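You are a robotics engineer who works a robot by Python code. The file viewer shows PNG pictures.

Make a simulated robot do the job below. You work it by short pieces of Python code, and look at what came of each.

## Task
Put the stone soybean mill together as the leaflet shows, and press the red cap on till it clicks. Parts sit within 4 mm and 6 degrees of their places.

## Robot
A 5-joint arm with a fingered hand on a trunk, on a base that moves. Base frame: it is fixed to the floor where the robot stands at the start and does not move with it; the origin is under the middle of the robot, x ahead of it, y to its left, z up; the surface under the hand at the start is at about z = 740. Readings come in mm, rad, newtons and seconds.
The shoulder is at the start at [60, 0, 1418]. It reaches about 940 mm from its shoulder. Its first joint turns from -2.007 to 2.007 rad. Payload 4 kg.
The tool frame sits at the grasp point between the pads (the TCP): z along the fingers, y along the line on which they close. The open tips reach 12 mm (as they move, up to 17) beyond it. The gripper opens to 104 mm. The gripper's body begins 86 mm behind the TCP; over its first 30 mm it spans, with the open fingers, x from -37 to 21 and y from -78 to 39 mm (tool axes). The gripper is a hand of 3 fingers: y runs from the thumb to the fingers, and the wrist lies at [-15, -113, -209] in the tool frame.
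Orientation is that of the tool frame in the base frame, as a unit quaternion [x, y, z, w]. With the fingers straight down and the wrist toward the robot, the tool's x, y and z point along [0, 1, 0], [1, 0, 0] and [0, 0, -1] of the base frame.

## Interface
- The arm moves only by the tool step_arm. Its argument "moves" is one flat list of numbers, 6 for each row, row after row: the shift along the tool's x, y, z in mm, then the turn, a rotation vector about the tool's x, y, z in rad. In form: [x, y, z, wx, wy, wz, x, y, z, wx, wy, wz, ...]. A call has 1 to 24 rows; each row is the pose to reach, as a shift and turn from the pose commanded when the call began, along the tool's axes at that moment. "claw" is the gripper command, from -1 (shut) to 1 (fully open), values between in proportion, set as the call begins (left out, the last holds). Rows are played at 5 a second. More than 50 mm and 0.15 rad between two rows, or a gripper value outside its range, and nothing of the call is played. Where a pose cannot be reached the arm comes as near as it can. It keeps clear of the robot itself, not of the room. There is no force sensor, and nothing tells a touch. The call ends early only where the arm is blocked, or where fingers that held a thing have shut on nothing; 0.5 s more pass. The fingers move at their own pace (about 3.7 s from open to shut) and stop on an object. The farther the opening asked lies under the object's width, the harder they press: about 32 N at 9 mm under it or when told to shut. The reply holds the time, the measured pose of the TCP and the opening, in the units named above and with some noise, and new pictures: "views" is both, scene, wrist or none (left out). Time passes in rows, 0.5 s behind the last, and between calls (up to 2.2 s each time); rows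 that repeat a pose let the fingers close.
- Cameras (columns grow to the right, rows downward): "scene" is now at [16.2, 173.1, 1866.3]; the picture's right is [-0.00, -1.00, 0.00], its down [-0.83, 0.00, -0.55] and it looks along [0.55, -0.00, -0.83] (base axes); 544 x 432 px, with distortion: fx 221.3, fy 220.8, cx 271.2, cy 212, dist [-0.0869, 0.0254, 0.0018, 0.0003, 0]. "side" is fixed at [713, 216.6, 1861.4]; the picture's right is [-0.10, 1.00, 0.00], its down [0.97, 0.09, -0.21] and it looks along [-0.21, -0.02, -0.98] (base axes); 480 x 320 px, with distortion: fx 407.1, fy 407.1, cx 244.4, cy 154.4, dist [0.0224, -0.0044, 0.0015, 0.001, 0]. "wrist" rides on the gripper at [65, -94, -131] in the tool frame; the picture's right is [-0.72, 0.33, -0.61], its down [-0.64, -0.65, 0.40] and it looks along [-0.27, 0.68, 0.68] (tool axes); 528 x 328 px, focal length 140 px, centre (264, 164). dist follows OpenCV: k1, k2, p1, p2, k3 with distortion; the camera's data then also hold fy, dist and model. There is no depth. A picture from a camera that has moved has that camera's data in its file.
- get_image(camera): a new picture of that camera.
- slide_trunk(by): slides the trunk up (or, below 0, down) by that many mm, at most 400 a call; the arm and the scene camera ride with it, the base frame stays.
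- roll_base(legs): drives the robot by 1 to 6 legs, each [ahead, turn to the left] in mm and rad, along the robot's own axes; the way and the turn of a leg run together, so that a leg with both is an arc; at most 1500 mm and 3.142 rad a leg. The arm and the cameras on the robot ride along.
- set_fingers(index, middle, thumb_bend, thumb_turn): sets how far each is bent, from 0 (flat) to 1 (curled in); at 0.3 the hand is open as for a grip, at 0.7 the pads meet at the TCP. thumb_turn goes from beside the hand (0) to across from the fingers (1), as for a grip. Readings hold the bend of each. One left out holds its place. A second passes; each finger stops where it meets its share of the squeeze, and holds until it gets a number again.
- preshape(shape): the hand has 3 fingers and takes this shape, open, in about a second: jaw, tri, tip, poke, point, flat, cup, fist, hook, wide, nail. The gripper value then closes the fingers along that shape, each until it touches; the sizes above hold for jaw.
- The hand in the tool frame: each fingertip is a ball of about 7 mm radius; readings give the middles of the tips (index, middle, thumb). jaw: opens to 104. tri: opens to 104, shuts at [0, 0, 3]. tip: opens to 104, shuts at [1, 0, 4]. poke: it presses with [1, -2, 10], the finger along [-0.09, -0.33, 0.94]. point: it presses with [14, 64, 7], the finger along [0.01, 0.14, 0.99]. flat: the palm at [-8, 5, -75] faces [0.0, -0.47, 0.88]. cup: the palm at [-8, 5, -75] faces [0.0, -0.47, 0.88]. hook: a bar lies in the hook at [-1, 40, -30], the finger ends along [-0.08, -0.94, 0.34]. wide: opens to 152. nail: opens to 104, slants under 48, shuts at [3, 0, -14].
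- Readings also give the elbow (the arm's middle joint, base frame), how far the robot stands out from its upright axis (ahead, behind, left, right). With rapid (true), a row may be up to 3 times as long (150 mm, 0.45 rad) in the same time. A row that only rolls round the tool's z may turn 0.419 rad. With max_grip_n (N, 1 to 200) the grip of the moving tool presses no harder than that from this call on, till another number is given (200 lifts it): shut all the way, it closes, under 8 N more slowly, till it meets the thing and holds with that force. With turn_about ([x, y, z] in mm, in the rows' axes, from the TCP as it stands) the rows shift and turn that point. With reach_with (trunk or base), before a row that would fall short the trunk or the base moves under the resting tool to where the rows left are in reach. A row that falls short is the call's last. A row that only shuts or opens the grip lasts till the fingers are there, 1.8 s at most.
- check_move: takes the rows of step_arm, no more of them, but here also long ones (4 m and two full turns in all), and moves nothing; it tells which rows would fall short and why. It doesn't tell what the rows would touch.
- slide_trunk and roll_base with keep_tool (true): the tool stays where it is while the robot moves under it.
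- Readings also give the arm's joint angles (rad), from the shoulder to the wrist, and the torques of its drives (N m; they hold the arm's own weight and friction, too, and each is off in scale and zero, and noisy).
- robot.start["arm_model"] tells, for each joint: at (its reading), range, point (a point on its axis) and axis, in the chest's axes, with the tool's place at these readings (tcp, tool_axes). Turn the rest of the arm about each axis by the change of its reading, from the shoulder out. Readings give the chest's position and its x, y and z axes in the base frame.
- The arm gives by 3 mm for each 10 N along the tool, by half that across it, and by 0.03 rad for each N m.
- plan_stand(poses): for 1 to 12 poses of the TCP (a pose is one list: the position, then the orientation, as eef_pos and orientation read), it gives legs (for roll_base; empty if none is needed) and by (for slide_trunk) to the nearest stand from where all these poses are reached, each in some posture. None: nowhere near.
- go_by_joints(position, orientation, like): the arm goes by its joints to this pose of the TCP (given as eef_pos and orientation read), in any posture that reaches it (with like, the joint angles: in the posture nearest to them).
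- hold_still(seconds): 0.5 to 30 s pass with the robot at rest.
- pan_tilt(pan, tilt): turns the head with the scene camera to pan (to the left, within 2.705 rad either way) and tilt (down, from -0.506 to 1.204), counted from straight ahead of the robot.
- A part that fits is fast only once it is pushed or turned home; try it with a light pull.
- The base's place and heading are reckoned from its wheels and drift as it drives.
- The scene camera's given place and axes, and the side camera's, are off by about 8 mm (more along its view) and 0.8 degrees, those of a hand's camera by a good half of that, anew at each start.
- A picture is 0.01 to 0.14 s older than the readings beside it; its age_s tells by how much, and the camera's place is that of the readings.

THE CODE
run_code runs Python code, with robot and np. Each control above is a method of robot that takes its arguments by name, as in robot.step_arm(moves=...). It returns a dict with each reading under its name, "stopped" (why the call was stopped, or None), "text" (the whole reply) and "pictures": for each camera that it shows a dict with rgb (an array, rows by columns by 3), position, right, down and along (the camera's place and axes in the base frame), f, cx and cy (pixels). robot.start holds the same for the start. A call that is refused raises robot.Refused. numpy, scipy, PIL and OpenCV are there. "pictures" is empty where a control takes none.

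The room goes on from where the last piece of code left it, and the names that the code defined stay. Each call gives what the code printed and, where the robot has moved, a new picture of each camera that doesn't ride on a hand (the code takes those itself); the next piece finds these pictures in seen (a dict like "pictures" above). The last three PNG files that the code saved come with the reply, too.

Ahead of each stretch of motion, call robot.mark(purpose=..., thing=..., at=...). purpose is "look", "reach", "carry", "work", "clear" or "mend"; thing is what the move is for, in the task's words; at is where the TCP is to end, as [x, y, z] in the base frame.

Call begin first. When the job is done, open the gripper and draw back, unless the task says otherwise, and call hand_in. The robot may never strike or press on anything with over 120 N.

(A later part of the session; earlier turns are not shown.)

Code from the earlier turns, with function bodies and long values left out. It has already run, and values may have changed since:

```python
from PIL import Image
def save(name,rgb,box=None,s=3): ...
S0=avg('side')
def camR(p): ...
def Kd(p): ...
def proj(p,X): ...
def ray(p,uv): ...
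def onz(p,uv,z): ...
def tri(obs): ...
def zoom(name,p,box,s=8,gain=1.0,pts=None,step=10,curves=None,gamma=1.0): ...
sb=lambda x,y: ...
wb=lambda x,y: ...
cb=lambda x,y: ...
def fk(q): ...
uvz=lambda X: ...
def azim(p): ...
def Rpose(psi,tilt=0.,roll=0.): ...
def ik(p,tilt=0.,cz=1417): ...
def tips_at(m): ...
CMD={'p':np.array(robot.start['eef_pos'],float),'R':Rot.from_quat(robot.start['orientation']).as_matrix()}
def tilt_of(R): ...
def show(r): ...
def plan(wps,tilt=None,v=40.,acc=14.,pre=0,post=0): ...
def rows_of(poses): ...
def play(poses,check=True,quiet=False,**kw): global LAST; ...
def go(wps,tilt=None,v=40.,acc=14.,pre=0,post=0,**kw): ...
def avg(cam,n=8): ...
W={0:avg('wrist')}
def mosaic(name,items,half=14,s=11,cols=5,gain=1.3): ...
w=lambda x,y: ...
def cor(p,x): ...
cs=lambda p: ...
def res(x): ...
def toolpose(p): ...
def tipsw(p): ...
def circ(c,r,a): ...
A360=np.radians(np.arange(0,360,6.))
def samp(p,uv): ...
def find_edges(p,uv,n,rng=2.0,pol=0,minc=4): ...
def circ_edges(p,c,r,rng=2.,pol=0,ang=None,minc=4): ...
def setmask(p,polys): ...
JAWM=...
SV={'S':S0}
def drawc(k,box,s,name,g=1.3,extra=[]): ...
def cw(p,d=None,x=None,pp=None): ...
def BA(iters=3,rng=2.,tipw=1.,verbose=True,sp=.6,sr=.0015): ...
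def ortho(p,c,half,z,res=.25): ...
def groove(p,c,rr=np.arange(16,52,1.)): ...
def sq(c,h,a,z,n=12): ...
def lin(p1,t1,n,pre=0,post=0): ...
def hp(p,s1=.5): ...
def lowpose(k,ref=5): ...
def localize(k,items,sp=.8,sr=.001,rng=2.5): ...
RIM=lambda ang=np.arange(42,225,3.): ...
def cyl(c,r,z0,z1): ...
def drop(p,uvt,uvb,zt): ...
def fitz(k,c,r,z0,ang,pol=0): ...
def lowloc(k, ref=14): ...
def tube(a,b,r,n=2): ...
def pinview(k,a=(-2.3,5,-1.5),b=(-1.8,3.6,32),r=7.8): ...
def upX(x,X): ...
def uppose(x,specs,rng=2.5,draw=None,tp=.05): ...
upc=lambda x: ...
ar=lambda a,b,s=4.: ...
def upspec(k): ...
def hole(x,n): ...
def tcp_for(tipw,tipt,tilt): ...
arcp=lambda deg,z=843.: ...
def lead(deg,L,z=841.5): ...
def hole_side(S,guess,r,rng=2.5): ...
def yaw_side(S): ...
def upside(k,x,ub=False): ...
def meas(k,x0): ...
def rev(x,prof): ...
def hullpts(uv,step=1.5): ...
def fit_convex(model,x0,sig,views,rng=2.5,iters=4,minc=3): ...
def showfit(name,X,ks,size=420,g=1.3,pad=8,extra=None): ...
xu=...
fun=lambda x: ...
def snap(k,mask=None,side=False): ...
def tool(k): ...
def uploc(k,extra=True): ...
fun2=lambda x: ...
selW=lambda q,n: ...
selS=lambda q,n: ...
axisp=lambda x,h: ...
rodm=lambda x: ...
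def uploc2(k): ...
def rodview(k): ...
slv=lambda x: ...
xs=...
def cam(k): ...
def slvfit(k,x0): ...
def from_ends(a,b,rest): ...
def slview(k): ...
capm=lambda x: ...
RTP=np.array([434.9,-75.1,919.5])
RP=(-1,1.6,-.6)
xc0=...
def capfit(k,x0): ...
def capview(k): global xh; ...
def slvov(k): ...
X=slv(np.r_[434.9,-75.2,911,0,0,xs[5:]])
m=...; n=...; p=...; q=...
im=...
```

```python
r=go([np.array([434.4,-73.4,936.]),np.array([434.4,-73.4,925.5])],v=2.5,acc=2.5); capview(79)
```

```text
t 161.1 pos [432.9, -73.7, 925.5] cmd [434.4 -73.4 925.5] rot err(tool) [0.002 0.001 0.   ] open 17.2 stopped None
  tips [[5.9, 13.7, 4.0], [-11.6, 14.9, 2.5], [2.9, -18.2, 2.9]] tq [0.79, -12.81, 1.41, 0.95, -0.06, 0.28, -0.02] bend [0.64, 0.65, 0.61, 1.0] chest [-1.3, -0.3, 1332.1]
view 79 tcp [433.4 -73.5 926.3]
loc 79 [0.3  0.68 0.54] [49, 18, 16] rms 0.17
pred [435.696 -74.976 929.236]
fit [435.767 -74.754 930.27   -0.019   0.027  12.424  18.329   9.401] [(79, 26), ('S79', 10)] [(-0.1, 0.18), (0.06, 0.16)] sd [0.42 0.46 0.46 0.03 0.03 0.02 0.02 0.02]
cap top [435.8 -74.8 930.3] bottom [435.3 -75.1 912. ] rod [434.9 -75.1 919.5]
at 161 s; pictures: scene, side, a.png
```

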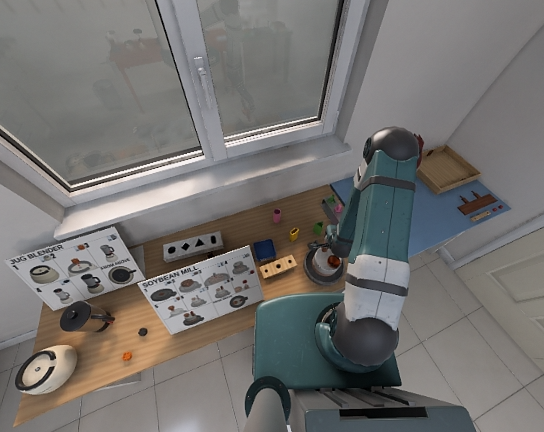

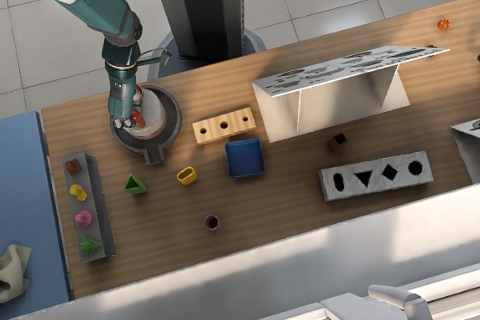

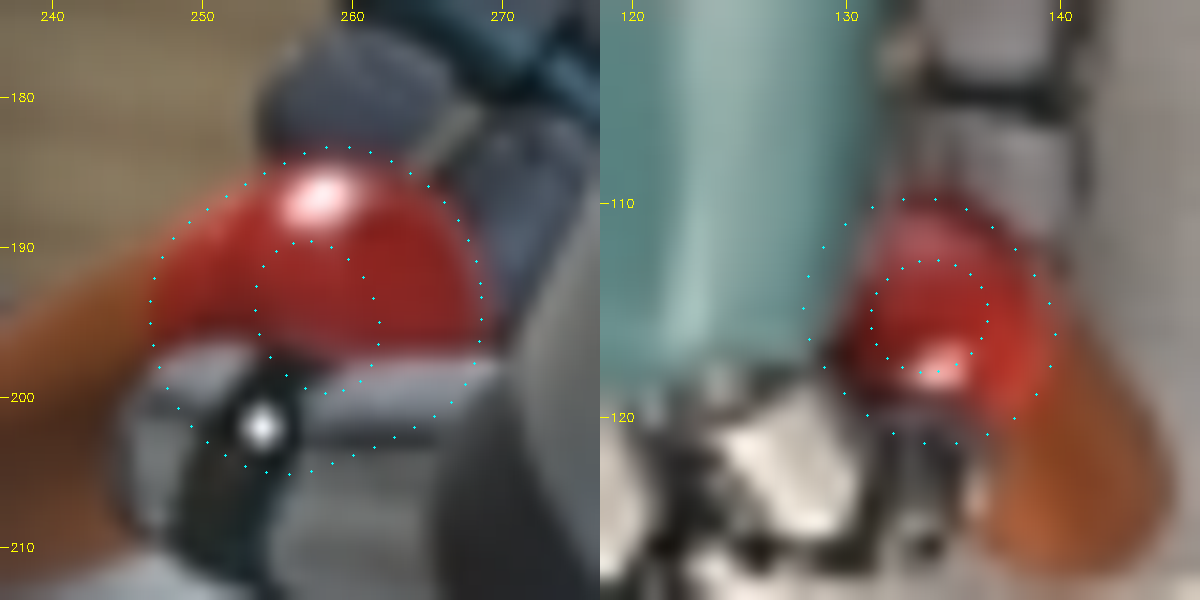

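```python
robot.mark(purpose='clear',thing='red cap',at=[445,60,1010])
r=go([CMD['p']+[0,0,42],(440,-40,1000),(445,60,1010)],v=26,acc=6,pre=4,claw=1,max_grip_n=200); snap(80,[JAWM],side=True)
localize(80,[RIM(np.arange(45,170,3.))],sp=1.2)
x=xu.copy(); x[3:5]=0
xe=uppose(x,[('S80','bot',ar(-30,100),(1,0,-1.5)),('S80','top',np.r_[ar(130,165),ar(240,310)],-1),(80,'bot',ar(70,160),(1,0,-1))],tp=.01)
xf3=fit_convex(fun,[366.8,-101.4,888,0,0,26.7,12],[3,3,3,.03,.03,.3,1],[(80,(0,.7,.7),None),('S80',(0,.7,.7),None)])
xh=fit_convex(capm,np.r_[435.4,-75,930.3,0,0,xc0[5:]],[3,3,3,.02,.02,.02,.02,.02],[(80,RP,None),('S80',RP,None)])
d=xh[:2]-xf3[:2]; print('funnel->cap',np.degrees(np.arctan2(d[1],d[0])),np.hypot(*d))
zoom('a.png',W[80],(200,215,340,328),9,1.3,step=0)
zoom('b.png',SV['S80'],(100,70,195,172),9,1.2,step=0)
save('c.png',np.clip(128+1.5*(SV['S80']['rgb']-S0['rgb']),0,255),None,2.5)
```

```text
t 166.2 pos [442.8, 60.0, 1008.8] cmd [ 445.   60. 1010.] rot err(tool) [ 0.004 -0.    -0.001] open 96.2 stopped None
  tips [[5.8, 58.9, 2.8], [-11.3, 59.2, 4.0], [-0.5, -58.6, 2.9]] tq [-0.06, -14.23, 1.72, -2.23, -0.05, -0.68, 0.08] bend [0.3, 0.3, 0.34, 0.97] chest [-1.0, -0.4, 1331.9]
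view 80 tcp [ 443.2   60.2 1009.4]
loc 80 [0.6  0.37 0.11] [38] rms 0.11
upper top [395.9 -90.  849.5] tilt [ 0.6 -0. ] yaw 6.0 bottom [396.  -89.5 803. ] [('S80', 'bot', 32, -0.06), ('S80', 'top', 27, 0.02), (80, 'bot', 23, 0.05)] rms 0.19
fit [ 365.987 -101.17   888.237    0.004   -0.017   26.533   12.124] [(80, 55), ('S80', 40)] [(-0.01, 0.28), (0.07, 0.44)] sd [0.22 0.39 0.57 0.02 0.02 0.17 0.76]
fit [435.73  -74.918 930.278  -0.008  -0.004  12.428  18.329   9.401] [(80, 36), ('S80', 25)] [(-0.23, 0.2), (0.14, 0.2)] sd [0.27 0.39 0.43 0.02 0.02 0.02 0.02 0.02]
funnel->cap 20.626541837451345 74.52015815913893
at 168 s; pictures: scene, side, a.png, b.png, c.png
```

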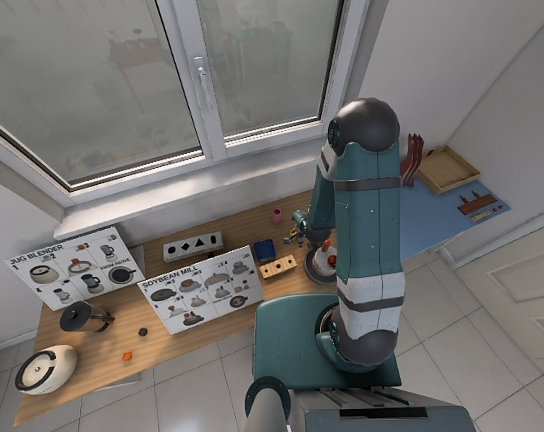

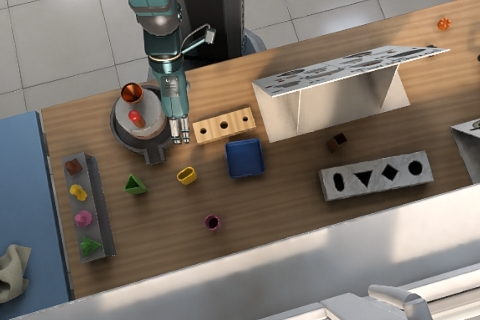

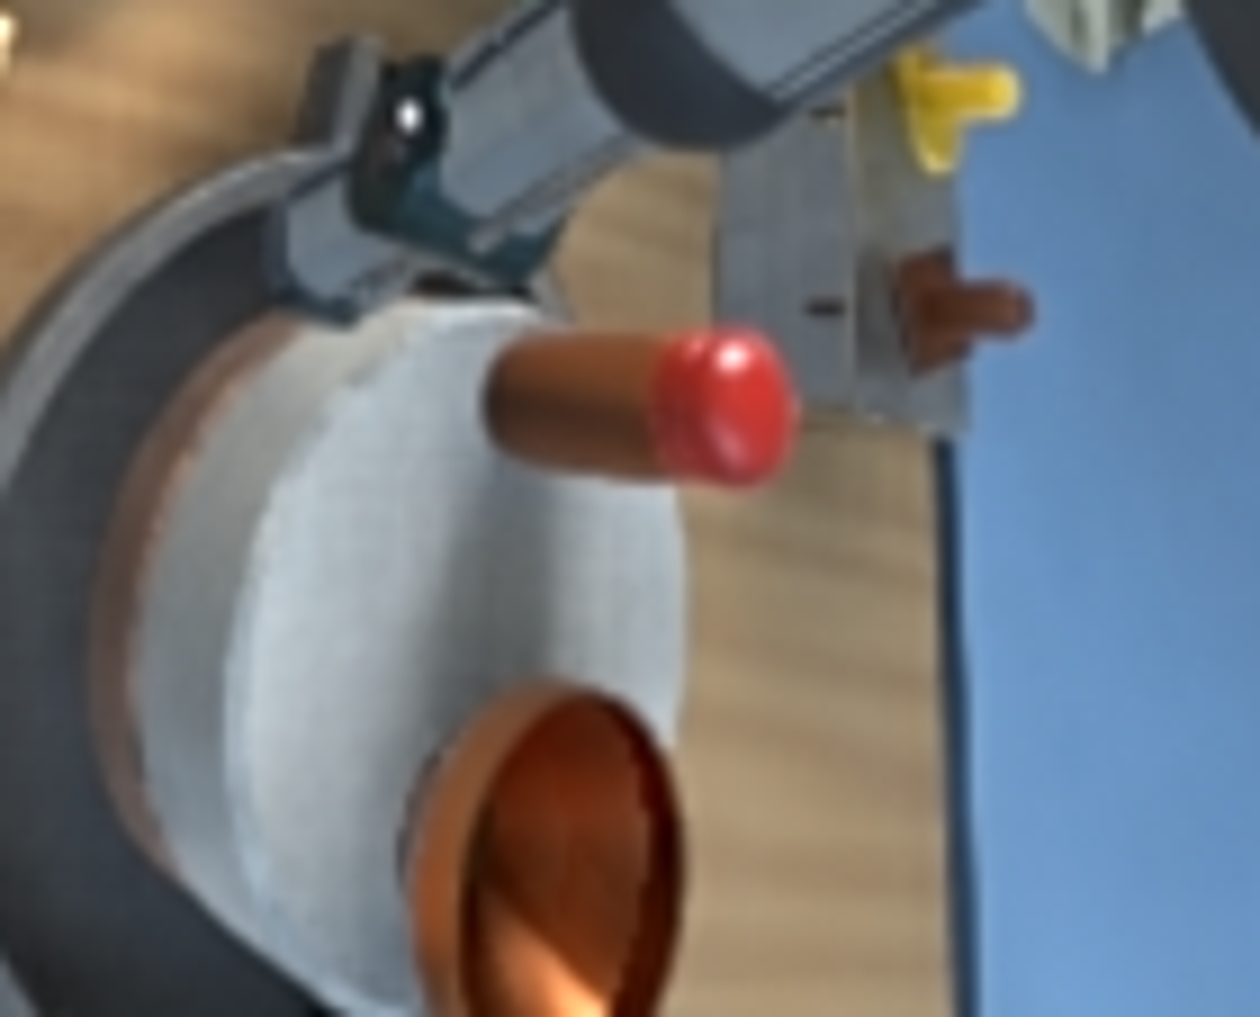

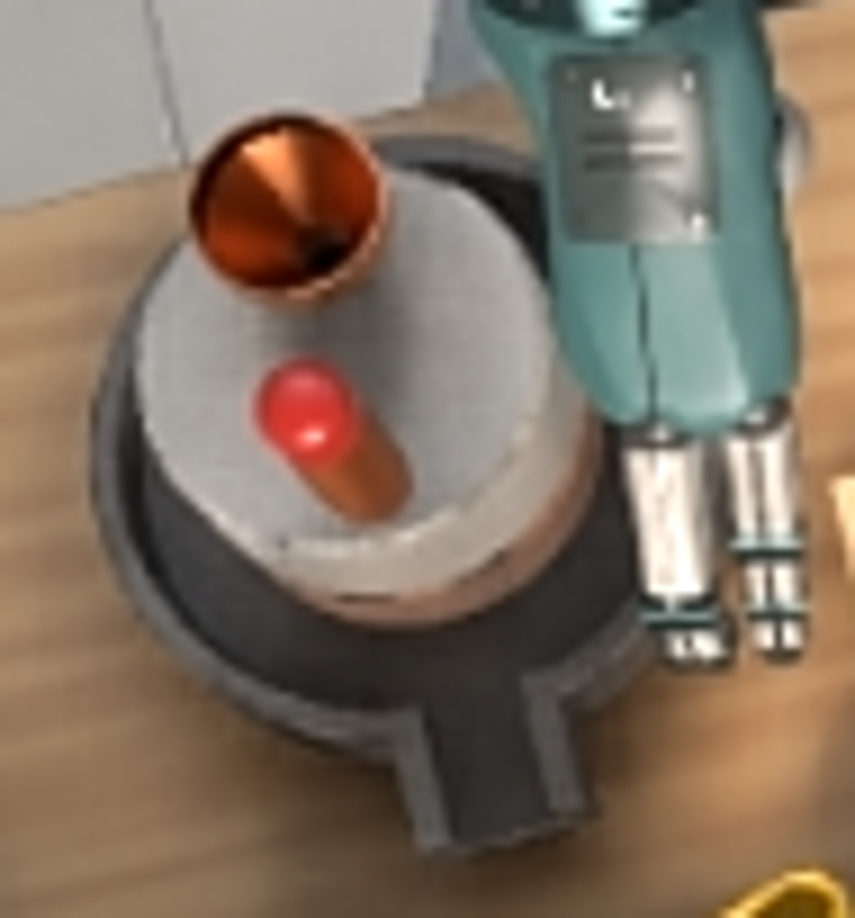

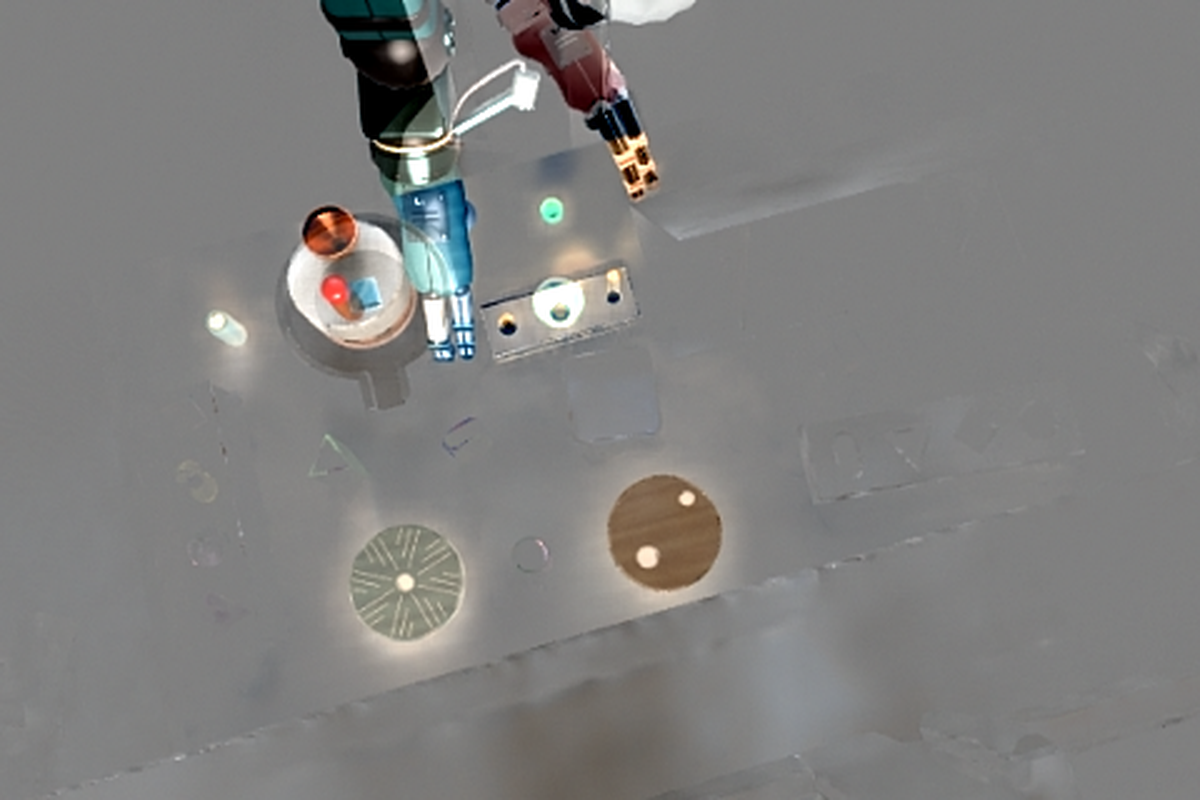

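Request:
hand_in()

```text
Handed in.
```

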